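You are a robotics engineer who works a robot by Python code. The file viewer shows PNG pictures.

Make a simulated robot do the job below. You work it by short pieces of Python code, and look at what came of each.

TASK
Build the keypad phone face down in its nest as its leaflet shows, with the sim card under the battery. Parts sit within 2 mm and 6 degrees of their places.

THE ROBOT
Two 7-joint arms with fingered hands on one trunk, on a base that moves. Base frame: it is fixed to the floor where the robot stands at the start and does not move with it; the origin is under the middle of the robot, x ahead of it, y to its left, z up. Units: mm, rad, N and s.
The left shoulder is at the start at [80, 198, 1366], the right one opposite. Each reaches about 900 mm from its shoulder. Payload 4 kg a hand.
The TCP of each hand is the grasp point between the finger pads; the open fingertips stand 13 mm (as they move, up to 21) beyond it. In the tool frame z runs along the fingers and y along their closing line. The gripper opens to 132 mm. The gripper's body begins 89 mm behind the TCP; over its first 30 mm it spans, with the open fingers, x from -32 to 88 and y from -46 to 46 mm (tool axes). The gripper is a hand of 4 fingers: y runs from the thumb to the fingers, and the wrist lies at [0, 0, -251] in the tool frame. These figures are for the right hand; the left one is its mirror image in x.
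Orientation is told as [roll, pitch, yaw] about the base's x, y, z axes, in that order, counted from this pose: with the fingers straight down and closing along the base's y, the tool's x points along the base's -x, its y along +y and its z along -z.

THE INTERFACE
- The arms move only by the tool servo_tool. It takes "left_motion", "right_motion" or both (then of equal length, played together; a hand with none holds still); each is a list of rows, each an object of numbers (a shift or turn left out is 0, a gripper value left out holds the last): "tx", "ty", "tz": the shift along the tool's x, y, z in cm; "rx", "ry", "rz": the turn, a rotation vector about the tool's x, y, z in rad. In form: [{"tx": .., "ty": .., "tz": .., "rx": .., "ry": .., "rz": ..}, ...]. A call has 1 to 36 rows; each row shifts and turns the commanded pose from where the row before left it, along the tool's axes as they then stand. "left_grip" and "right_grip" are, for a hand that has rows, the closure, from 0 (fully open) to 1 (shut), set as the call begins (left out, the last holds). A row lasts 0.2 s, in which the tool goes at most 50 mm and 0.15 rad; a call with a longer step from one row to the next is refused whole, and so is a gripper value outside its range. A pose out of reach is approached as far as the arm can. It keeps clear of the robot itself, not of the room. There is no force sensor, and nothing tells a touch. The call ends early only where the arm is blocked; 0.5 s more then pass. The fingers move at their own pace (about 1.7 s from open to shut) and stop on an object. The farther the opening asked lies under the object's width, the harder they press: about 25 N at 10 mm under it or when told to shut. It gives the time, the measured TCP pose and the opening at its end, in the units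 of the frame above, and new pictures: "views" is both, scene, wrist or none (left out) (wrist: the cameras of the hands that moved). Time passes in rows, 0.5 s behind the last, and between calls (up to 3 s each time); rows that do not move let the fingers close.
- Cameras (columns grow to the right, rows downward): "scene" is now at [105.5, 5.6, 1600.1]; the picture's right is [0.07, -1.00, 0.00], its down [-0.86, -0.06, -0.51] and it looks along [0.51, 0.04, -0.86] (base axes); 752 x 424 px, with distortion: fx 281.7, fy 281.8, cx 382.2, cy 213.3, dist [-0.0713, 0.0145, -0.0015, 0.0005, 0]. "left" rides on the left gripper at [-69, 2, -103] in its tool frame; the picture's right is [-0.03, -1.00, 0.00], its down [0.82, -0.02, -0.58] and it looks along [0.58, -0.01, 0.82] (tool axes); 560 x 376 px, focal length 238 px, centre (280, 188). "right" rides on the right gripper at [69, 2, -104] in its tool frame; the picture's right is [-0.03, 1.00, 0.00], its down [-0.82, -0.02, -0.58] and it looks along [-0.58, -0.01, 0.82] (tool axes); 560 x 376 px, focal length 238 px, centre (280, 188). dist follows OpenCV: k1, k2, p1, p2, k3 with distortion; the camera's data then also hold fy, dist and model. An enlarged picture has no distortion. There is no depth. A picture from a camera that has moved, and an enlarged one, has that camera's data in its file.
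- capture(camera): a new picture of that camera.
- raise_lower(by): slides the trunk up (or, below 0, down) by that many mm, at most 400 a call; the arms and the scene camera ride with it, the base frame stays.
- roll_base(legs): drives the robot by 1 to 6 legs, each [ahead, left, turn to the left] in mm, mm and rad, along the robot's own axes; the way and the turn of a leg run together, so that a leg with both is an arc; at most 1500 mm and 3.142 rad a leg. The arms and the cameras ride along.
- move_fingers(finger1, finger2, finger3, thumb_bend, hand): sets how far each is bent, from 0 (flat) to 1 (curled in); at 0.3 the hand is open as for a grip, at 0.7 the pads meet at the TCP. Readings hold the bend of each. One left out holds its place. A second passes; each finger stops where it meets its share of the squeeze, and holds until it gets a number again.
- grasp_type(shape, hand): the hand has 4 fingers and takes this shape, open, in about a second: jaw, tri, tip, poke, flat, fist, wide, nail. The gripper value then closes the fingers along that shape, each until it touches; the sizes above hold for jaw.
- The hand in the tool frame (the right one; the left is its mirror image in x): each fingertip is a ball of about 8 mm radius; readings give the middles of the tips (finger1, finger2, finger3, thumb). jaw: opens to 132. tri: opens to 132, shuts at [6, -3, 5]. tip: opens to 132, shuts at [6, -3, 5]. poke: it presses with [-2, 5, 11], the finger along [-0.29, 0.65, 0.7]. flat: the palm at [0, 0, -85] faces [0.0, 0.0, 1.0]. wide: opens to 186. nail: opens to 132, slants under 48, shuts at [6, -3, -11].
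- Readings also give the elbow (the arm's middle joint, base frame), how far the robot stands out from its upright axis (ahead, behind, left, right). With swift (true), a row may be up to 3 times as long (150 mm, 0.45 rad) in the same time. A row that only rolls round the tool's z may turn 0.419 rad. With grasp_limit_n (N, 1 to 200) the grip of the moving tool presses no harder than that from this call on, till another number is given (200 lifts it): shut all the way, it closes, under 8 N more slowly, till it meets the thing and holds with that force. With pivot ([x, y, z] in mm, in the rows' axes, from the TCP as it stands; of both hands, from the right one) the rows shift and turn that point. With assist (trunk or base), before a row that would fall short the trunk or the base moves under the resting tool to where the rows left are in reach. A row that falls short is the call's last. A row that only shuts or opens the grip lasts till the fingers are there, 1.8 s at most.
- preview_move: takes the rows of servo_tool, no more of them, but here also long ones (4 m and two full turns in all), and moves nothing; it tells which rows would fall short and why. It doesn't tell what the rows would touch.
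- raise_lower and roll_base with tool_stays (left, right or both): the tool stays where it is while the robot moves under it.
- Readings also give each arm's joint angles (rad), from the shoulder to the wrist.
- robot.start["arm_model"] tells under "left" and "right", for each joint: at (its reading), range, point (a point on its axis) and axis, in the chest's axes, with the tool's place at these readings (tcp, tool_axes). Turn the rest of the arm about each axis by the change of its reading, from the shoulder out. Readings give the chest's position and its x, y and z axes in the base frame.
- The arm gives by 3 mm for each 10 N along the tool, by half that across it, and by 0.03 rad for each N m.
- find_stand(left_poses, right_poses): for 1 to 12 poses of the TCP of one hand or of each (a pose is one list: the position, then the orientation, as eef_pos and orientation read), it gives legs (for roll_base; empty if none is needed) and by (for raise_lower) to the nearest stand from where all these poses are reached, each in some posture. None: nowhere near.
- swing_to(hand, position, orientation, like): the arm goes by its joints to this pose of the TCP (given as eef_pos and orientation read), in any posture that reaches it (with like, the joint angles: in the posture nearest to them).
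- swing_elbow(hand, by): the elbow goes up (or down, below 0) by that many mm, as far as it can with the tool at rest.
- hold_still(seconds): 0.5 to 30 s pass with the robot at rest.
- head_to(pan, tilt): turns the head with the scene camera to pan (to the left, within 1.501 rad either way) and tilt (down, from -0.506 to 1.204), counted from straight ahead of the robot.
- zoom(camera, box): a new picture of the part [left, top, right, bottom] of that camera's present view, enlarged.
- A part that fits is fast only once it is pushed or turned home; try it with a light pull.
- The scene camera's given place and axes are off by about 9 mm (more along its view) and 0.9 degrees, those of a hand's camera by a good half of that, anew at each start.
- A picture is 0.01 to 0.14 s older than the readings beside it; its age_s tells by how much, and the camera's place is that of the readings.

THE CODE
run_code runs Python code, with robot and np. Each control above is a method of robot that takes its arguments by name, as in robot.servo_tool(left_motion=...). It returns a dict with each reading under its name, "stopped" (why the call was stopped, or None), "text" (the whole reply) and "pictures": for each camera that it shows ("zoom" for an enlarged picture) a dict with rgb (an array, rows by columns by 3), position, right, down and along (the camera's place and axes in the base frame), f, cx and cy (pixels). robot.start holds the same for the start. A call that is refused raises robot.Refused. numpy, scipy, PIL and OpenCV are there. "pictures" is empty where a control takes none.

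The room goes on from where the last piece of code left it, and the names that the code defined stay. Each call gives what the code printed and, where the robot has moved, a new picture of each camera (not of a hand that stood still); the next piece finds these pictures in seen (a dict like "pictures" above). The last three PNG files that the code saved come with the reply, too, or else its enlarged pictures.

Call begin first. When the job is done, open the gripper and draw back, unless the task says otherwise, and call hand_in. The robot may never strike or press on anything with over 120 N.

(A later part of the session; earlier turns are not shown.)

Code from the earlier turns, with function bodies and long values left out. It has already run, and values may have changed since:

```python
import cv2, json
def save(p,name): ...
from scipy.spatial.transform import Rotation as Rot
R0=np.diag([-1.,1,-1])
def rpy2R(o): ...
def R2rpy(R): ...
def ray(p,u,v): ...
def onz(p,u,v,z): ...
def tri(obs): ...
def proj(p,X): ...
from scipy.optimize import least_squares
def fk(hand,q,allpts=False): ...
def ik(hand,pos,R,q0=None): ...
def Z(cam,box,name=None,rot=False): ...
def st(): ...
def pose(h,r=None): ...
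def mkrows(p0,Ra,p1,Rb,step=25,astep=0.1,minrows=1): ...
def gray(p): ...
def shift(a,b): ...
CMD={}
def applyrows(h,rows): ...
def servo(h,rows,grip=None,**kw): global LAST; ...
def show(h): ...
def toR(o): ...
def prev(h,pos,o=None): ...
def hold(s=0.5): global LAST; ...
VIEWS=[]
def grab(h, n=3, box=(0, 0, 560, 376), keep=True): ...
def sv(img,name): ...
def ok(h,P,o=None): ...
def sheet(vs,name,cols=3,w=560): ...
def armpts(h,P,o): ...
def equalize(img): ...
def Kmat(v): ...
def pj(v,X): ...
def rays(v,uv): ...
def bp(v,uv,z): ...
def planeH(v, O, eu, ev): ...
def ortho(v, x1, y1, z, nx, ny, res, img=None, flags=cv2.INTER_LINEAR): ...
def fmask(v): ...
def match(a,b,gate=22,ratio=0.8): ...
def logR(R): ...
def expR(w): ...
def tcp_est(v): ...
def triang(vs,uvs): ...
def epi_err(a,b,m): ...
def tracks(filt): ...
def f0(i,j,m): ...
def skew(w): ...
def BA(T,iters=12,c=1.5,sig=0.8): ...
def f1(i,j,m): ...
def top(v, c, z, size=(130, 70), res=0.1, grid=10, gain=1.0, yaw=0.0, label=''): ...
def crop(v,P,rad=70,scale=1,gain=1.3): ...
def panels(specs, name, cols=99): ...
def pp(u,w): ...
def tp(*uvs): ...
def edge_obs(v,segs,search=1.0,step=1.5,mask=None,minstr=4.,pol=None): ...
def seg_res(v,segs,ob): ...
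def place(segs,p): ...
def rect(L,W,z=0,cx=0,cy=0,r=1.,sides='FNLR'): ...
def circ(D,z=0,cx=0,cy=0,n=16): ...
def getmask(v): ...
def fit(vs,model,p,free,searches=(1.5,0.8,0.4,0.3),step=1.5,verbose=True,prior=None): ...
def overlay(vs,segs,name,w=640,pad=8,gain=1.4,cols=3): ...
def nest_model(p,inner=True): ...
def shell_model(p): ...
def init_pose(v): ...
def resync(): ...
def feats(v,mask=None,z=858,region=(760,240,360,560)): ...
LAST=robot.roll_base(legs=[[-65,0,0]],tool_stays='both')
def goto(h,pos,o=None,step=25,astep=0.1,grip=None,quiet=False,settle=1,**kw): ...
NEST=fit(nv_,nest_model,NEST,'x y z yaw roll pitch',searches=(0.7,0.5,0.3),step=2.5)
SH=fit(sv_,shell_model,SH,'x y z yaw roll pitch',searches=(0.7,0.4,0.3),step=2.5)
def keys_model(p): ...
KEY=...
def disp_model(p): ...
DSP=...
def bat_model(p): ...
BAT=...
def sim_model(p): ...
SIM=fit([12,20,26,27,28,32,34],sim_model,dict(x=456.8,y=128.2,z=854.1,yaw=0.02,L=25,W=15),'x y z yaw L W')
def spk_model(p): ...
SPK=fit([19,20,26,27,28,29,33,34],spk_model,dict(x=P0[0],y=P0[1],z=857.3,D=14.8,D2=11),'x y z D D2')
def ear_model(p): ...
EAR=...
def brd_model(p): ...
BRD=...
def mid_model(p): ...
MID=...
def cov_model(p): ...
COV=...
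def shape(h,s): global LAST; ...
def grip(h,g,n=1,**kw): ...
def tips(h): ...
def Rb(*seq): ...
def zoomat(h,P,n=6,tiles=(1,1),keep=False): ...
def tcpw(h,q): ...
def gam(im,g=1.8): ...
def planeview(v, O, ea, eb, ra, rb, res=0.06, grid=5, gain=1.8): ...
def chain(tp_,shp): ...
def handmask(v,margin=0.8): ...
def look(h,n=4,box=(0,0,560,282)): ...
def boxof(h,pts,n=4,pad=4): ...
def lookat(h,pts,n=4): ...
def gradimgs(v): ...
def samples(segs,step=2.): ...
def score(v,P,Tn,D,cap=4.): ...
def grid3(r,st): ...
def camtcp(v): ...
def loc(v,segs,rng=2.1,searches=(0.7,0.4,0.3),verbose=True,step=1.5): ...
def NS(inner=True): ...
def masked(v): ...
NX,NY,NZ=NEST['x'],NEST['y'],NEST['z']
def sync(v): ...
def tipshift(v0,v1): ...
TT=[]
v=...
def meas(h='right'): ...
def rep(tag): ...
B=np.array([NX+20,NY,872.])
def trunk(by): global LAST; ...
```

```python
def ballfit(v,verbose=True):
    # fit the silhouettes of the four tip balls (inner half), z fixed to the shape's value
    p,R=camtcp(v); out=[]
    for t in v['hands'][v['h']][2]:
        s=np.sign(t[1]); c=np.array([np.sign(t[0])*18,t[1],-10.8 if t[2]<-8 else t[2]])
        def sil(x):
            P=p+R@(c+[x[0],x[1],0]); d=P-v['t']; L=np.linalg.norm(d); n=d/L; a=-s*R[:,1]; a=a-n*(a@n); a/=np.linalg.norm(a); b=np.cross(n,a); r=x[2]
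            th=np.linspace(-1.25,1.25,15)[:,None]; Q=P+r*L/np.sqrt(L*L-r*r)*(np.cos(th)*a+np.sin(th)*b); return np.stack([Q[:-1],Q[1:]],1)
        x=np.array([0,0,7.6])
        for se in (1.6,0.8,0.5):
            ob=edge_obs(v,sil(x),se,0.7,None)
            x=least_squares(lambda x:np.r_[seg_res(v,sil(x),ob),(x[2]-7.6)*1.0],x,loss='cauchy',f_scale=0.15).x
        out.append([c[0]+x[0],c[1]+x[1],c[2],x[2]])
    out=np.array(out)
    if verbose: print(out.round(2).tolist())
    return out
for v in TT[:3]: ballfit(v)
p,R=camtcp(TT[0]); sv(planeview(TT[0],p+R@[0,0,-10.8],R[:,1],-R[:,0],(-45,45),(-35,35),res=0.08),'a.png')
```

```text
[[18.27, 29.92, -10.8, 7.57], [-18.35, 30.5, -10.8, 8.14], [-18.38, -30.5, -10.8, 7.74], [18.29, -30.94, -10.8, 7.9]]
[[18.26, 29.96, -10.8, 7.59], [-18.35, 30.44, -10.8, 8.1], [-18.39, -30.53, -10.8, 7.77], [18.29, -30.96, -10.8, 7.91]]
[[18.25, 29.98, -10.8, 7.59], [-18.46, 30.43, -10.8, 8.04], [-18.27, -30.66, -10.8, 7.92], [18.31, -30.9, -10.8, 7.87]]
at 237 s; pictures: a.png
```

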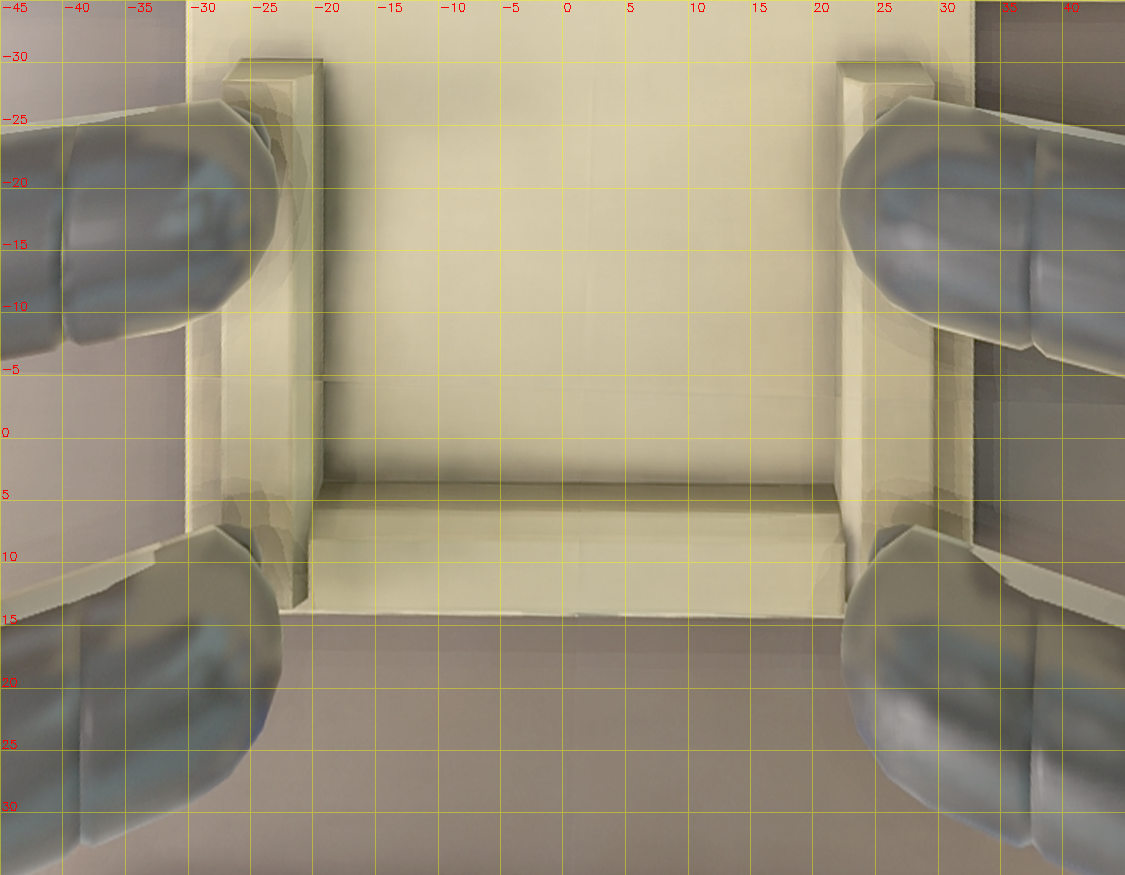

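```python
MID.update(Lw=54.1,xw=-17.6)
MID=fit([12,13,15,17,18,19,20,28],mid_model,MID,'x y z yaw roll pitch Lw Ww xw xc',searches=(0.4,0.3),step=2)
for v in VIEWS: v.pop('fimg',None)
MODELS=dict(shell=(shell_model,SH),keys=(keys_model,KEY),disp=(disp_model,DSP),ear=(ear_model,EAR),board=(brd_model,BRD),spk=(spk_model,SPK),mid=(mid_model,MID),sim=(sim_model,SIM),bat=(bat_model,BAT),cov=(cov_model,COV))
POSE={k:dict(p) for k,(m,p) in MODELS.items()}
def SG(*names):
    out=[]
    for k in names: out.append(NS() if k=='nest' else NS(False) if k=='nesto' else place(MODELS[k][0](POSE[k]),POSE[k]))
    return np.concatenate(out)
def free(v):
    v.pop('fimg',None); v.pop('gx',None)
def align(h,P,R,segs,tol=(0.4,0.4,0.4),atol=0.006,maxit=12,n=4,box=None,gain=0.7,verbose=True):
    P=np.array(P,float); R=toR(R)
    for it in range(maxit):
        v=look(h,n,box) if box is not None else lookat(h,segs,n); p,Rm=loc(v,segs,verbose=False); free(v)
        e=P-p; ew=logR(R@Rm.T)
        if verbose: print('  align',it,'err',e.round(2),(ew*1e3).round(1))
        if (np.abs(e)<=tol).all() and np.abs(ew).max()<atol: break
        if it==maxit-1: print('  not converged'); break
        g=1.0 if np.abs(e).max()>1.3 else gain
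        goto(h,CMD[h][0]+g*e,expR(ew*(np.abs(ew)>0.0025))@CMD[h][1],quiet=True,settle=3)
    return v
goto('left',[590,80,930],Rb(('z',1.57),('x',-0.3)))
goto('right',[NX+20,NY,900],[0,0,0]); grip('right',0.64)
P=np.array([SH['x'],SH['y'],SH['z']+SH['h']-2.4-1.7]); o=[0,0,SH['yaw']]
goto('right',P+[0,0,35],o); goto('right',P+[0,0,8],o,step=8); hold()
v=align('right',P+[0,0,8],o,SG('shell'),tol=(0.7,0.7,0.8)); 
v=align('right',P,o,SG('shell'),tol=(0.5,0.4,0.3))
goto('left',[590,70,905],Rb(('z',1.57),('x',-0.45))); hold()
w=lookat('left',SG('shell'),4); loc(w,SG('shell','board'))
sv(masked(v),'a.png'); sv(gam(w['img'][::-1,::-1],1.3),'b.png')
```

```text
{'x': 569.07, 'y': 95.46, 'z': 868.18, 'yaw': -0.0804, 'roll': -0.003, 'pitch': 0.05, 'Lw': 54.1, 'Ww': 35.07, 'xw': -17.64, 'xc': 43.51} n 2426 med 0.015 inl 0.87
left [585.3  80.8 927.7] [0.    0.301 1.571] w 131.9 | read-cmd [-4.7  0.8 -2.3] [-0.001  0.     0.001]
right [ 542.3 -186.8  898.4] [-0.005 -0.004  0.002] w 43.2 | read-cmd [-1.4 -2.2 -1.6] [-0.005 -0.004  0.002]
right [592.3 -55.7 898.2] [-0.004 -0.003 -0.063] w 47.9 | read-cmd [ 0.7 -1.3 -1.1] [-0.004 -0.003  0.   ]
right [592.2 -55.  872. ] [-0.004 -0.003 -0.063] w 47.9 | read-cmd [ 0.6 -0.6 -0.3] [-0.004 -0.003  0.   ]
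  align 0 err [-1.03  0.42  0.22] [ 3.9  3.4 -0.7]
  align 1 err [-0.06  0.08 -0.01] [ 4.2  3.3 -0.8]
  align 0 err [-0.06  0.08 -8.01] [ 4.2  3.3 -0.8]
  align 1 err [-0.05  0.83 -0.01] [-3.8 -6.9 -0.5]
  align 2 err [ 0.98 -0.22 -0.43] [-4.1  1.2 -0.9]
  align 3 err [-0.25  0.72  0.2 ] [ 5.8  0.9 -0.6]
  align 4 err [-0.16  0.24  0.87] [-3.  -0.5 -0.6]
  align 5 err [-0.25  0.8   0.65] [-3.2 -0.5 -0.7]
  align 6 err [ 0.79 -0.42 -0.61] [ 6.6 -0.8 -0.6]
  align 7 err [-0.23 -0.64 -0.92] [-2.5  5.8 -0.6]
  align 8 err [-0.31  1.02 -0.2 ] [-1.7 -3.6 -0.7]
  align 9 err [-0.09 -0.47 -0.53] [-1.2 -3.6 -0.6]
  align 10 err [-0.25  0.18  0.28] [-2.   4.1 -0.5]
left [584.   69.9 903.5] [0.004 0.452 1.572] w 131.9 | read-cmd [-6.  -0.1 -1.5] [-0.002  0.004  0.   ]
left 168 TCP [585.26  69.73 904.54] [0.0015, 0.4516, 1.5731] vs cmd [-4.74 -0.27 -0.46] n 331 med 0.053 inl 0.73
at 256 s; pictures: scene, right, left, a.png, b.png
```

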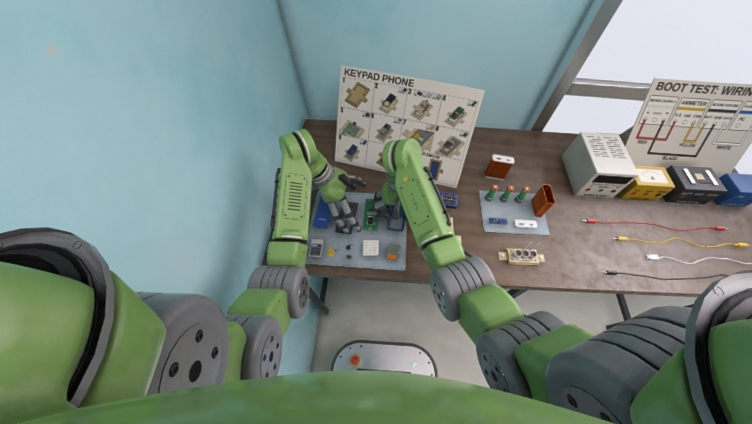

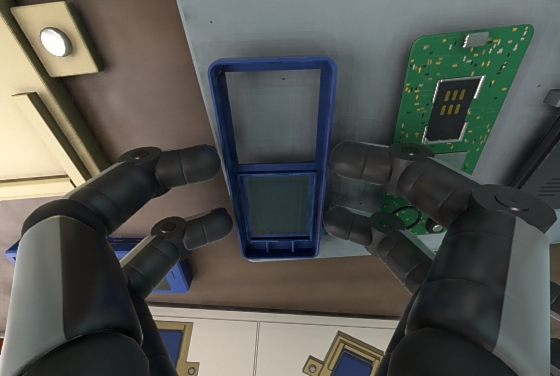

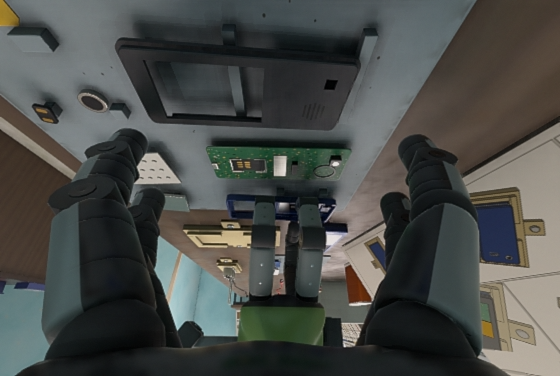

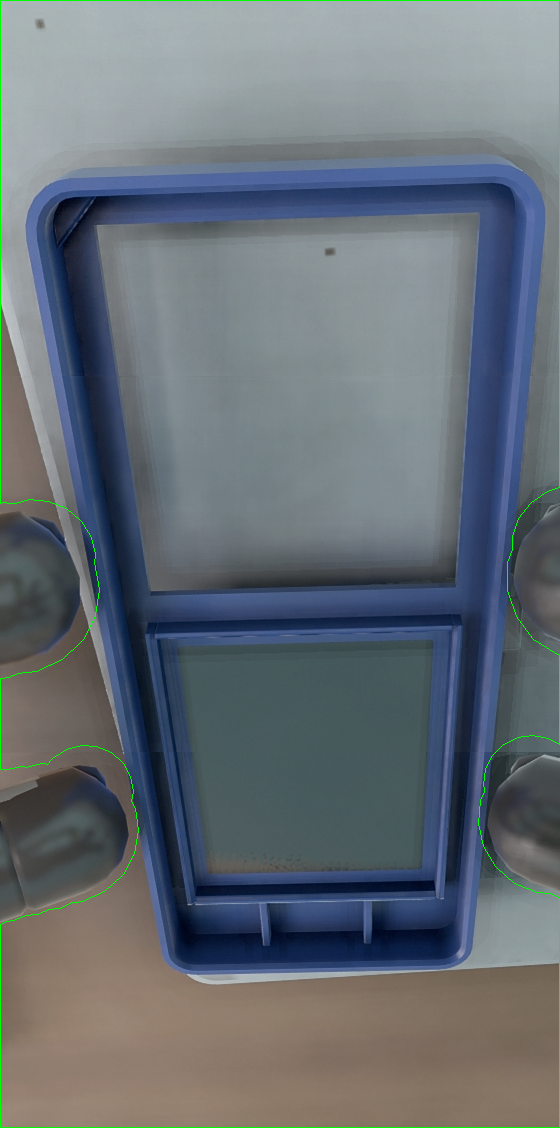

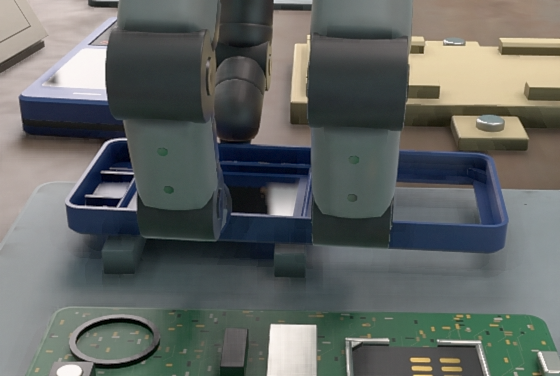

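```python
def Tof(p): 
    T=np.eye(4); T[:3,:3]=Rot.from_euler('xyz',[p.get('roll',0),p.get('pitch',0),p.get('yaw',0)]).as_matrix(); T[:3,3]=[p['x'],p['y'],p['z']]; return T
def withT(p,T):
    q=dict(p); q['x'],q['y'],q['z']=map(float,T[:3,3]); q['roll'],q['pitch'],q['yaw']=map(float,Rot.from_matrix(T[:3,:3]).as_euler('xyz')); return q
def Tpr(p,R): T=np.eye(4); T[:3,:3]=R; T[:3,3]=p; return T
def fmt(p): return 'xyz %.2f %.2f %.2f rpy %.4f %.4f %.4f'%tuple(p.get(k,0) for k in ('x','y','z','roll','pitch','yaw'))
def fitpart(vs,name,p0=None,rng=(2.1,2.1,1.5),yaws=(0,),free_='x y z yaw roll pitch',prior=None,searches=(0.7,0.4,0.3),step=1.2,model=None,verbose=True):
    m=model or MODELS[name][0]; p=dict(p0 or POSE[name]); best=(-1,None)
    for dy in yaws:
        q=dict(p); q['yaw']=p.get('yaw',0)+dy; P,Tn=samples(place(m(q),q),step*1.5); D=grid3(rng,0.3); s=sum(score(v,P,Tn,D) for v in vs)
        if s.max()>best[0]: d=D[s.argmax()]; q.update(x=q['x']+d[0],y=q['y']+d[1],z=q['z']+d[2]); best=(s.max(),q)
    return fit(vs,m,best[1],free_,searches=searches,step=step,prior=prior,verbose=verbose)
HELD={}
def inhand(v,name,p): 
    T=np.linalg.inv(Tpr(*camtcp(v)))@Tof(p); HELD[v['h']]=(name,T)
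    print('  in hand',T[:3,3].round(2),(logR(R0.T@T[:3,:3])*1e3).round(1)); return T
def heldpose(v):
    name,T=HELD[v['h']]; return withT(POSE[name],Tpr(*camtcp(v))@T)
v0=look('right',4,(140,0,420,282)); loc(v0,SG('shell','board'))
grip('right',1.0,n=12,grasp_limit_n=6); hold(1); show('right'); print(LAST['right_fingertips'])
v=look('right',4,(140,0,420,282)); v['t']=v0['t'].copy(); v['R']=v0['R'].copy()
p=fitpart([v],'shell'); print(fmt(POSE['shell'])); inhand(v,'shell',p); ballfit(v)
w=lookat('left',SG('shell'),4)
sv(masked(v),'a.png'); sv(gam(w['img'][::-1,::-1],1.3),'b.png')
```

```text
right 169 TCP [591.87 -54.59 864.01] [0.0012, -0.0046, -0.0626] vs cmd [ 0.74 -1.9   0.26] n 364 med 0.017 inl 0.98
right [592.  -54.1 865.9] [ 0.005 -0.004 -0.063] w 40.4 | read-cmd [ 0.9 -1.4  2.2] [-0.002 -0.003  0.   ]
[[17.4, 28.1, -11.1], [-17.3, 28.6, -11.2], [-17.8, -28.6, -10.8], [18.5, -29.0, -11.0]]
{'x': 591.51, 'y': -54.53, 'z': 861.05, 'yaw': -0.068, 'roll': -0.0016, 'pitch': -0.0015} n 387 med 0.015 inl 0.99
xyz 591.61 -54.37 861.61 rpy -0.0017 0.0003 -0.0632
  in hand [0.38 0.04 2.97] [-2.8  3.1 -5.4]
[[18.14, 27.94, -10.8, 7.72], [-18.35, 27.65, -10.8, 7.75], [-18.25, -27.94, -10.8, 7.74], [18.27, -28.47, -10.8, 7.66]]
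at 260 s; pictures: scene, right, a.png, b.png
```

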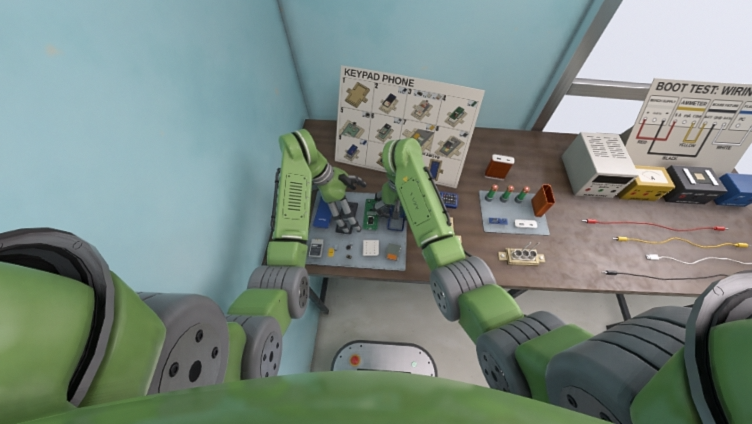

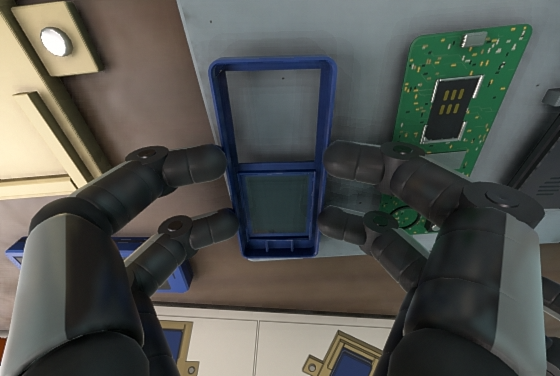

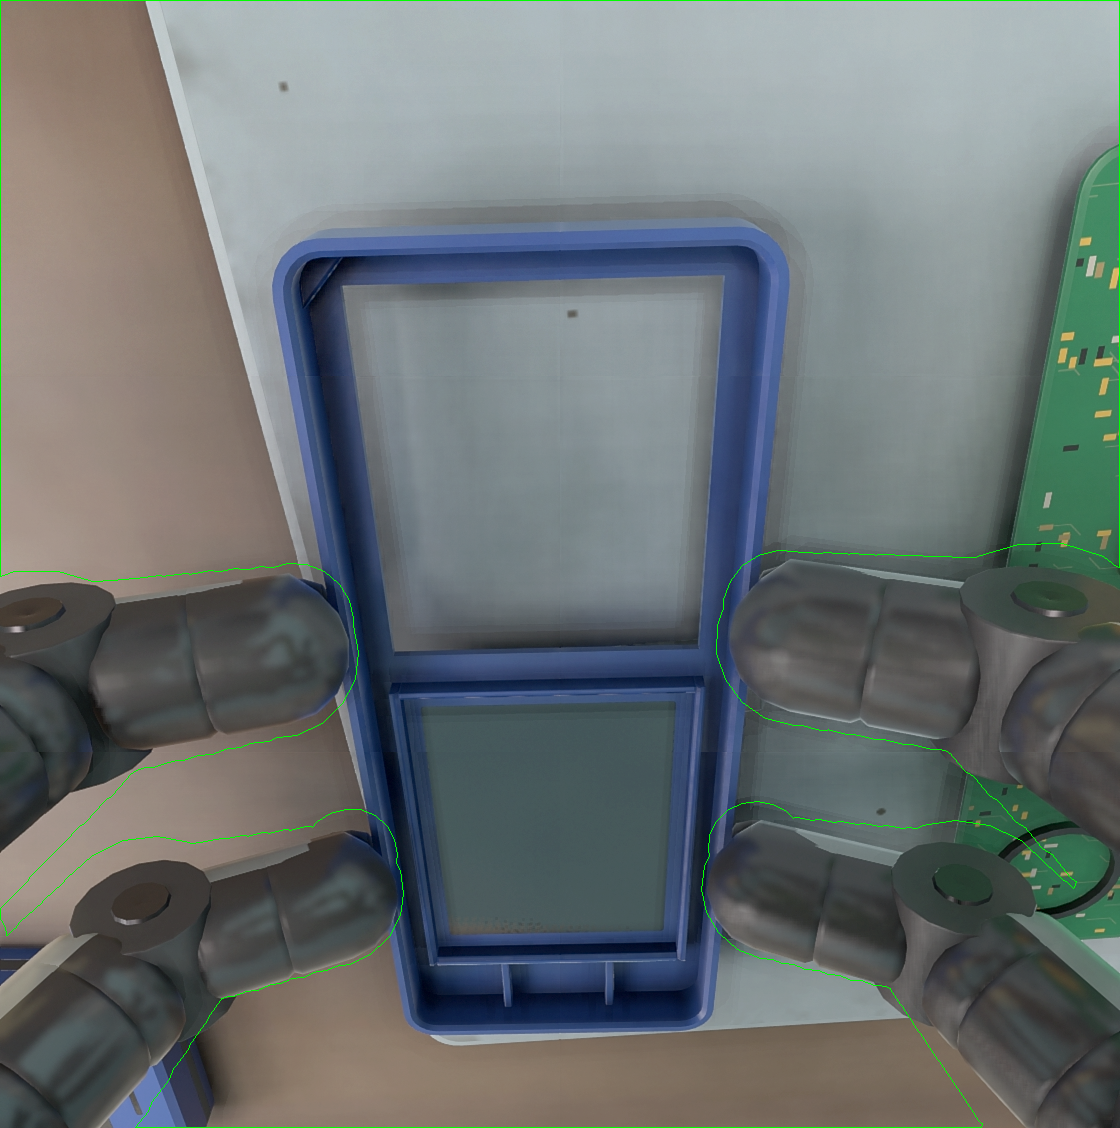

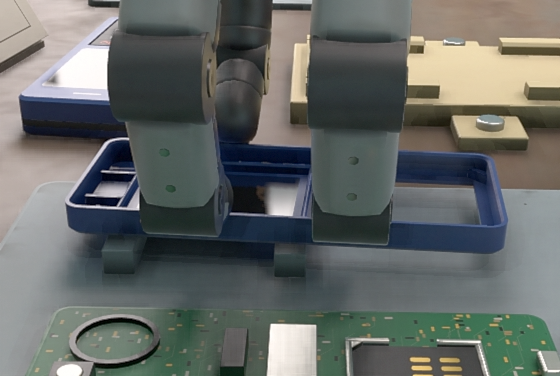

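```python
goto('right',CMD['right'][0]+[0,0,6],step=2); goto('right',CMD['right'][0]+[0,0,20],step=7); hold()
v=look('right',4,(140,0,420,282)); p=fitpart([v],'shell',heldpose(v)); inhand(v,'shell',p)
w=lookat('left',place(shell_model(p),p),4); sv(gam(w['img'][::-1,::-1],1.3),'b.png')
```

```text
right [591.4 -54.8 869.7] [ 0.003 -0.004 -0.063] w 40.4 | read-cmd [ 0.3 -2.1 -0. ] [-0.004 -0.003  0.   ]
right [592.9 -53.7 890.8] [ 0.005 -0.005 -0.063] w 40.4 | read-cmd [ 1.8 -1.   1.1] [-0.002 -0.004  0.   ]
{'x': 592.57, 'y': -53.28, 'z': 887.09, 'yaw': -0.0678, 'roll': 0.0029, 'pitch': -0.0014} n 384 med 0.022 inl 0.96
  in hand [0.38 0.02 3.04] [-2.1  2.7 -4.9]
at 262 s; pictures: scene, right, b.png
```

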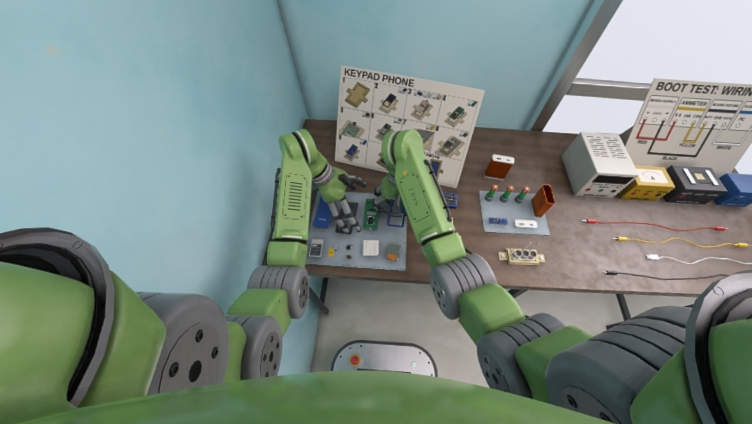

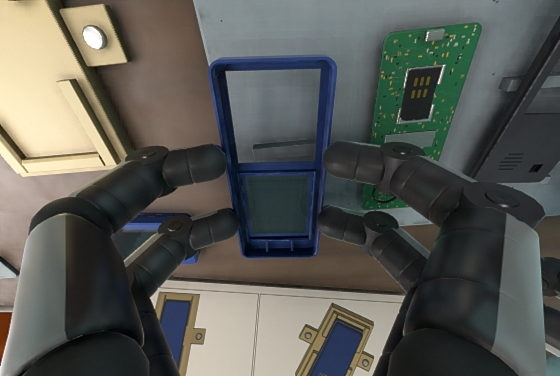

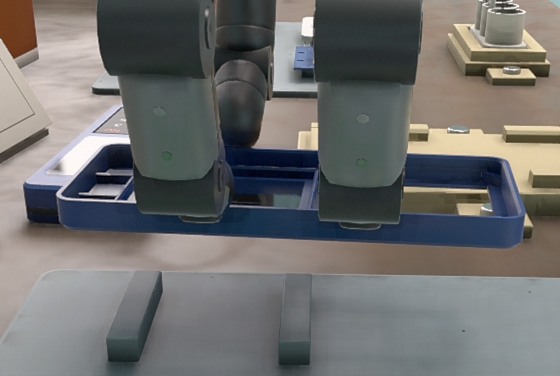

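```python
BOXES=dict(shell=(112,48,-1.3,6.8),keys=(47.2,43.6,-2.9,1),disp=(46,36,-2.8,0),ear=(9,14,-2.6,0.3),board=(108,44,-1,1),spk=(15,15,-4.3,0),mid=(112,48,-9,0),sim=(25,15,-0.8,0),bat=(53,34,-6.3,0),cov=(112,48,-4,0))
def boxpts(name,p,m=0.):
    L,W,z0,z1=BOXES[name]; return place([[(sx*(L/2+m),sy*(W/2+m),z) for z in (z0,z1)] for sx in(1,-1) for sy in (1,-1)],p).reshape(-1,3)
def loc_held(v,segs,name,p,**kw):
    m0=v['mask']; m=m0.copy(); cv2.fillConvexPoly(m,cv2.convexHull(pj(v,boxpts(name,p,1.0)).astype(np.int32)),0); v['mask']=m; v.pop('gx',None)
    out=loc(v,segs,**kw); v['mask']=m0; v.pop('gx',None); return out
def see_held(h,segs,box=(140,0,420,282),refit=True,verbose=False,n=4,**kw):
    v=look(h,n,box); name,T=HELD[h]; loc_held(v,segs,name,heldpose(v),verbose=verbose)
    p=heldpose(v)
    if refit:
        kw.setdefault('rng',(0.9,0.9,0.9)); p=fitpart([v],name,p,verbose=verbose,**kw); T2=np.linalg.inv(Tpr(*camtcp(v)))@Tof(p); v['slip']=(T2[:3,3]-T[:3,3],logR(T[:3,:3].T@T2[:3,:3])); HELD[h]=(name,T2)
    free(v); v['part']=p; return v,p
def tcp_for(h,tgt):
    T=Tof(tgt)@np.linalg.inv(HELD[h][1]); return T[:3,3],T[:3,:3]
def place_align(h,tgt,segs,tol=(0.3,0.3,0.4),ytol=0.004,ttol=0.012,maxit=12,gain=0.6,zlo=None,**kw):
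    tol=np.array(tol,float)
    for it in range(maxit):
        v,p=see_held(h,segs,**kw)
        e=Tof(tgt)[:3,3]-Tof(p)[:3,3]; ew=logR(Tof(tgt)[:3,:3]@Tof(p)[:3,:3].T)
        print('  place',it,'err',e.round(2),(ew*1e3).round(1),'slip',*(([a.round(2) for a in (v['slip'][0],v['slip'][1]*1e3)]) if 'slip' in v else []))
        if (np.abs(e)<=tol).all() and abs(ew[2])<ytol and np.abs(ew[:2]).max()<ttol: v['ok']=True; break
        if it==maxit-1: print('  not converged'); v['ok']=False; break
        g=np.where(np.abs(e)>1.3,1.0,gain); dw=ew*(np.abs(ew)>[ttol*0.8,ttol*0.8,ytol*0.6])*[0.6,0.6,0.8]
        piv=Tof(p)[:3,3]-camtcp(v)[0]
        goto(h,CMD[h][0]+g*e+piv-expR(dw)@piv,expR(dw)@CMD[h][1],quiet=True,settle=3)
    return v,p
def up(p,dz): q=dict(p); q['z']+=dz; return q
TGT=dict(x=NX,y=NY,z=NZ+1.25,yaw=NEST['yaw'],roll=0,pitch=0)
P,R=tcp_for('right',up(TGT,28)); goto('right',P,R,step=15)
P,R=tcp_for('right',up(TGT,10)); goto('right',P,R,step=8); hold()
goto('left',[525,-45,905],Rb(('z',1.57),('x',-0.45)))
v,p=place_align('right',up(TGT,8),SG('nest'),tol=(0.5,0.5,0.8),verbose=True)
overlay([v],np.concatenate([SG('nest'),place(shell_model(p),p)]),'a.png',w=1000,pad=2)
```

```text
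right [ 524.2 -186.7  890.3] [ 0.004 -0.007  0.007] w 40.2 | read-cmd [ 0.2 -2.1  0.2] [ 0.002 -0.004  0.002]
right [ 525.5 -186.4  873.2] [ 0.003 -0.007  0.007] w 40.2 | read-cmd [ 1.5 -1.8  1.1] [ 0.001 -0.004  0.002]
left [521.6 -47.7 903.5] [0.003 0.451 1.572] w 131.9 | read-cmd [-3.4 -2.7 -1.5] [-0.001  0.003  0.001]
right 174 TCP [ 524.01 -186.87  872.03] [0.0005, -0.0069, 0.007] vs cmd [-0.04 -2.26 -0.11] n 354 med 0.022 inl 0.94
{'x': 523.51, 'y': -186.76, 'z': 868.82, 'yaw': 0.0025, 'roll': -0.0115, 'pitch': 0.0239} n 384 med 0.016 inl 1.0
  place 0 err [ 0.17  2.17 -1.72] [ 11.6 -23.9  -2.3] slip [0.14 0.1  0.17] [-9.99 28.11  0.54]
right 175 TCP [ 524.66 -184.57  870.9 ] [0.0015, -0.0147, 0.0073] vs cmd [ 0.55 -2.1   0.47] n 325 med 0.02 inl 0.94
{'x': 524.18, 'y': -184.45, 'z': 867.7, 'yaw': 0.0025, 'roll': -0.0108, 'pitch': 0.0163} n 384 med 0.015 inl 1.0
  place 1 err [-0.5  -0.14 -0.59] [ 10.9 -16.3  -2.3] slip [ 0.01  0.   -0.01] [-0.36  0.24 -0.26]
right 176 TCP [ 524.45 -184.8   870.21] [0.0112, -0.0304, 0.0067] vs cmd [ 0.67 -2.23  0.14] n 325 med 0.02 inl 0.94
{'x': 524.02, 'y': -184.65, 'z': 867.01, 'yaw': 0.0023, 'roll': -0.0009, 'pitch': 0.0007} n 384 med 0.014 inl 1.0
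  place 2 err [-0.34  0.06  0.1 ] [ 0.9 -0.7 -2. ] slip [-0.   -0.    0.01] [ 0.13  0.03 -0.  ]
at 271 s; pictures: scene, right, left, a.png
```

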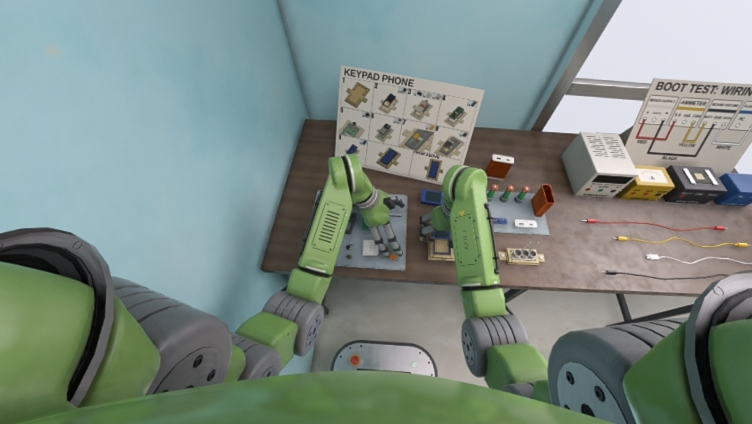

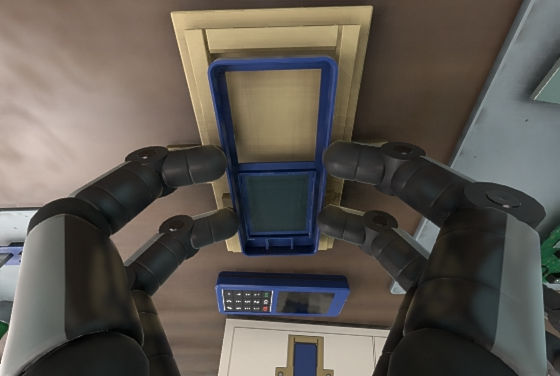

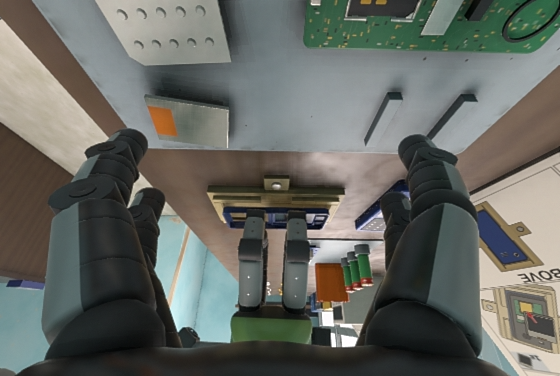

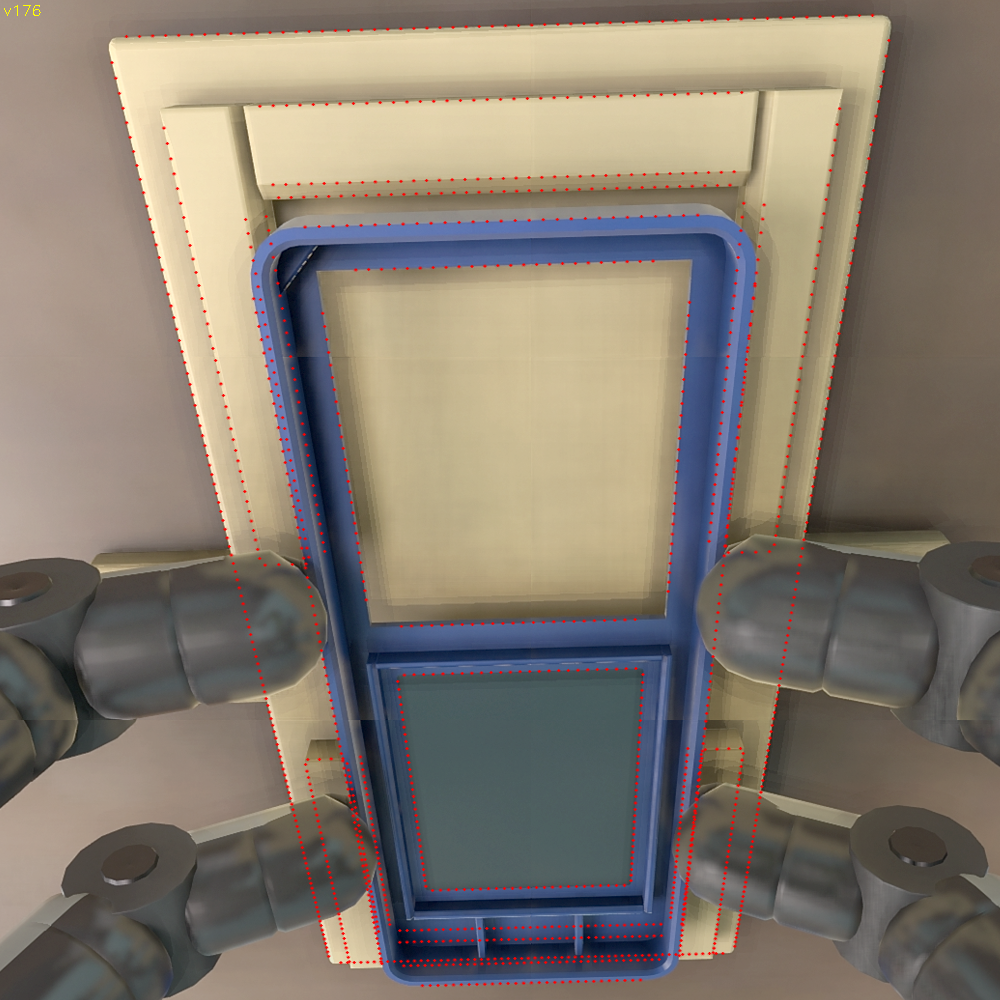

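```python
v,p=place_align('right',up(TGT,4.5),SG('nest'),tol=(0.5,0.5,0.8),maxit=5)
if v['ok']:
    v,p=place_align('right',up(TGT,0.6),SG('nest'),tol=(0.6,0.6,0.6),maxit=3)
w=lookat('left',SG('nest'),5); loc(w,SG('nesto')); sv(gam(w['img'][::-1,::-1],1.3),'b.png'); print(fmt(p))
```

```text
place 0 err [-0.34  0.06 -3.4 ] [ 1.1 -0.7 -2. ] slip [-0.  0.  0.] [-0.12 -0.   -0.  ]
  place 1 err [-0.07  0.38 -0.15] [ 2.1 -0.5 -2.1] slip [0.   0.01 0.01] [-0.04 -0.21 -0.21]
  place 0 err [-0.07  0.38 -4.05] [ 2.3 -0.5 -2.1] slip [ 0.  0. -0.] [-0.06  0.   -0.01]
  place 1 err [ 0.   -0.43 -0.  ] [-3.9 -3.4 -1.4] slip [ 0.01 -0.32 -0.07] [ 4.36  0.52 -0.17]
left 181 TCP [522.23 -46.48 904.19] [0.0004, 0.4501, 1.5714] vs cmd [-2.77 -1.48 -0.81] n 304 med 0.037 inl 0.73
xyz 523.68 -184.16 859.71 rpy 0.0039 0.0034 0.0017
at 273 s; pictures: scene, right, b.png
```

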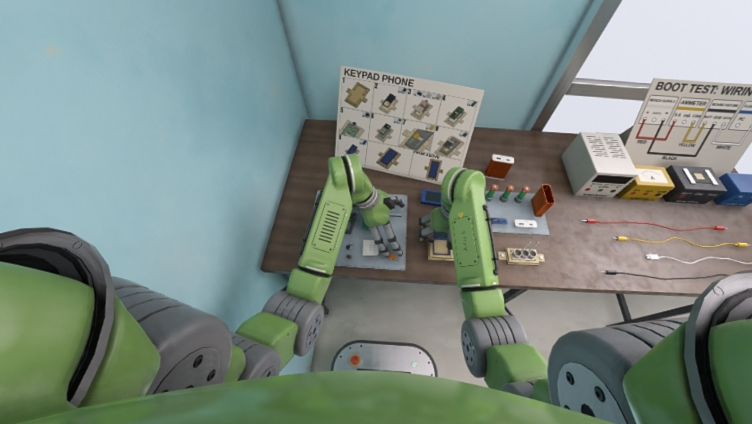

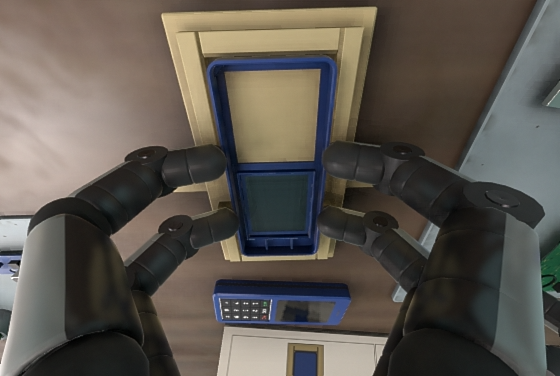

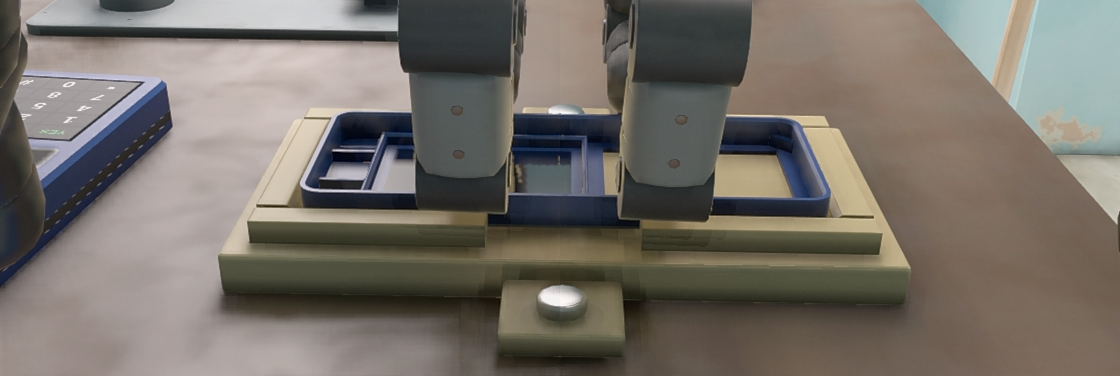

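```python
grip('right',0.64,n=5); hold(); show('right')
goto('right',CMD['right'][0]+[0,0,10],step=4); goto('right',CMD['right'][0]+[0,0,15],[0,0,0]); hold()
v=look('right',4,(140,0,420,282)); loc(v,SG('nesto')); w=lookat('left',SG('nest'),5); loc(w,SG('nesto'))
p=fitpart([v],'shell',withT(SH,Tof(TGT)),rng=(1.2,1.2,0.9)); p=fitpart([v,w],'shell',p,rng=(0.3,0.3,0.3)); POSE['shell']=p; print(fmt(p)); HELD.pop('right')
overlay([v],SG('shell'),'a.png',w=900)
```

```text
right [ 524.6 -183.3  863.2] [ 0.015 -0.033  0.007] w 48.2 | read-cmd [ 1.1 -1.   0.6] [-0.    -0.006  0.002]
right [ 524.1 -185.   873.2] [ 0.015 -0.033  0.007] w 48.2 | read-cmd [ 0.6 -2.7  0.6] [-0.    -0.006  0.002]
right [ 523.9 -184.6  888.2] [ 0.003 -0.005 -0.003] w 48.2 | read-cmd [ 0.4 -2.3  0.6] [ 0.003 -0.005 -0.003]
right 182 TCP [ 523.55 -183.68  887.56] [0.0022, -0.0014, -0.0021] vs cmd [ 0.02 -1.38 -0.06] n 363 med 0.026 inl 0.94
left 183 TCP [522.31 -46.43 904.24] [0.0003, 0.4501, 1.5712] vs cmd [-2.69 -1.43 -0.76] n 348 med 0.047 inl 0.71
{'x': 523.62, 'y': -184.16, 'z': 859.58, 'yaw': 0.0013, 'roll': -0.0011, 'pitch': 0.0044} n 454 med 0.021 inl 0.89
{'x': 523.67, 'y': -184.14, 'z': 859.34, 'yaw': 0.0007, 'roll': 0.0023, 'pitch': 0.0002} n 789 med 0.055 inl 0.66
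xyz 523.67 -184.14 859.34 rpy 0.0023 0.0002 0.0007
at 277 s; pictures: scene, right, a.png
```

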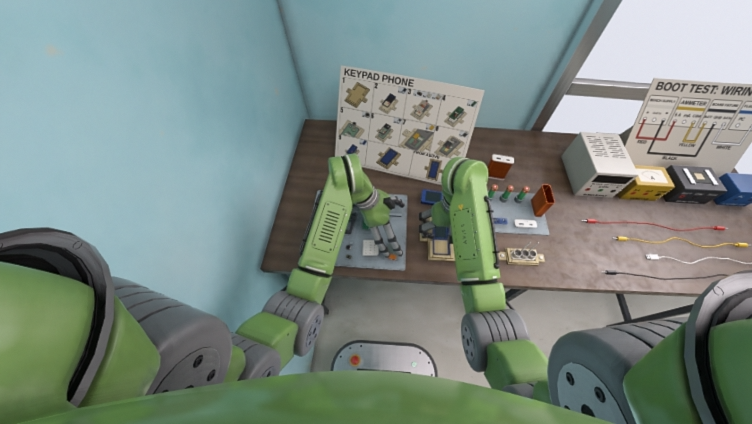

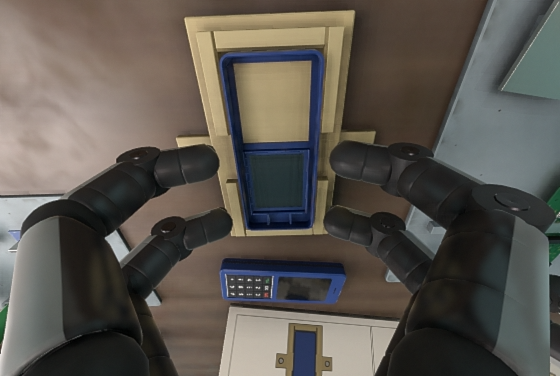

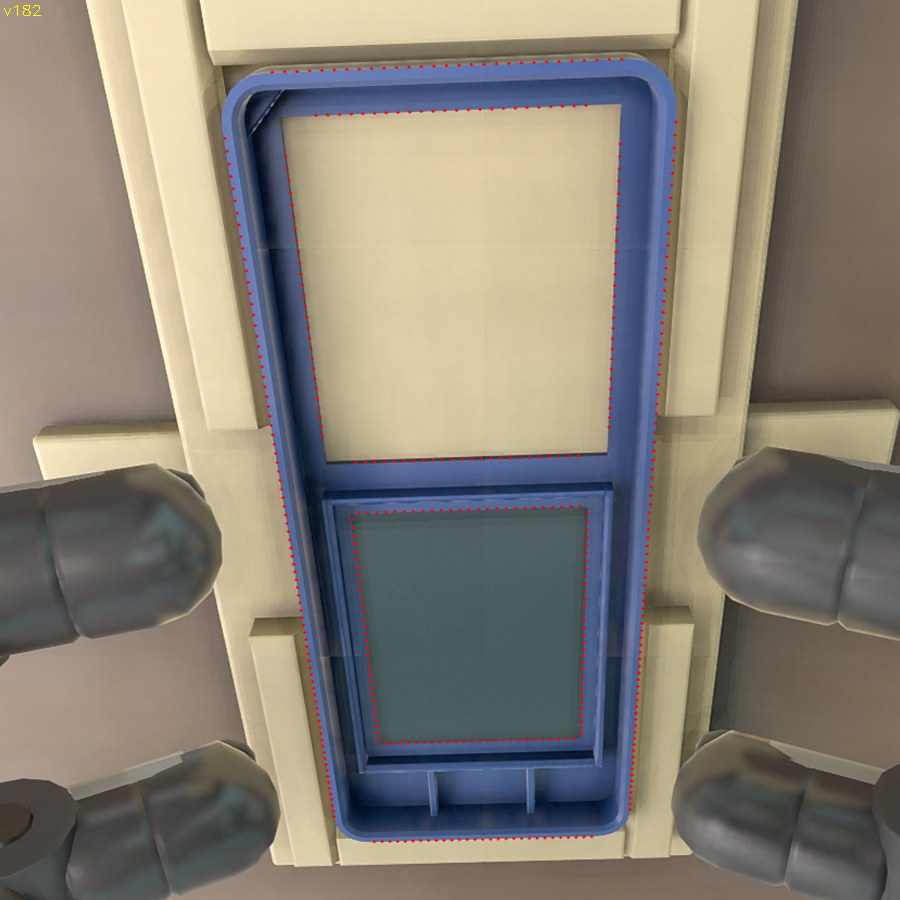

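```python
vs=[v,w]
for P,o in [([505,-185,890],[0,0,0]),([560,-190,895],[0,0.2,0]),([515,-170,890],[0,0,1.2])]:
    goto('right',P,o); hold(); u=lookat('right',SG('nest'),4); loc(u,SG('nesto')); q=fitpart([u],'shell',rng=(0.6,0.6,0.6)); vs.append(u)
POSE['shell']=fitpart([vs[0]]+vs[2:],'shell',rng=(0.3,0.3,0.3))
def side_profile(v,p,y,xr,zr=(-5,2)):
    T=Tof(p); return planeview(v,T[:3,:3]@[0,y,0]+T[:3,3],T[:3,0],-T[:3,2],xr,(-zr[1],-zr[0]),res=0.03,grid=1,gain=1.2)
def end_profile(v,p,x,yr,zr=(-5,2)):
    T=Tof(p); return planeview(v,T[:3,:3]@[x,0,0]+T[:3,3],T[:3,1],-T[:3,2],yr,(-zr[1],-zr[0]),res=0.03,grid=1,gain=1.2)
sv(np.vstack([side_profile(VIEWS[35],KEY,-21.8,(-25,25)),end_profile(VIEWS[13],KEY,23.6,(-25,25)),side_profile(VIEWS[26],DSP,18,(-25,25)),side_profile(VIEWS[35],BRD,-22,(-25,25)),end_profile(VIEWS[12],BAT,26.5,(-25,25),(-8,1))]),'a.png')
```

```text
right [ 506.3 -188.   891.5] [ 0.003 -0.005 -0.003] w 48.2 | read-cmd [ 1.3 -3.   1.5] [ 0.003 -0.005 -0.003]
right 184 TCP [ 505.47 -187.98  891.18] [0.0013, -0.0026, -0.0022] vs cmd [ 0.47 -2.98  1.18] n 348 med 0.015 inl 0.96
{'x': 523.57, 'y': -184.16, 'z': 859.62, 'yaw': 0.0013, 'roll': -0.0022, 'pitch': 0.0034} n 450 med 0.02 inl 0.89
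right [ 561.8 -191.   894.4] [-0.001  0.197 -0.002] w 48.3 | read-cmd [ 1.8 -1.  -0.6] [-0.001 -0.003 -0.002]
right 185 TCP [ 561.84 -190.53  894.97] [-0.0018, 0.1975, -0.0018] vs cmd [ 1.84 -0.53 -0.03] n 293 med 0.009 inl 0.99
{'x': 523.63, 'y': -184.13, 'z': 859.76, 'yaw': 0.0018, 'roll': -0.0008, 'pitch': 0.002} n 371 med 0.027 inl 0.87
right [ 516.4 -172.9  891.3] [-0.008  0.002  1.203] w 48.3 | read-cmd [ 1.4 -2.9  1.3] [-0.005 -0.007  0.003]
right 186 TCP [ 515.81 -172.87  889.97] [-0.0048, 0.0031, 1.2019] vs cmd [ 0.81 -2.87 -0.03] n 330 med 0.024 inl 0.88
{'x': 523.62, 'y': -184.14, 'z': 859.61, 'yaw': 0.002, 'roll': -0.0038, 'pitch': 0.0002} n 378 med 0.021 inl 0.93
{'x': 523.62, 'y': -184.14, 'z': 859.6, 'yaw': 0.0017, 'roll': -0.0026, 'pitch': 0.0024} n 1629 med 0.031 inl 0.89
at 284 s; pictures: scene, right, a.png
```

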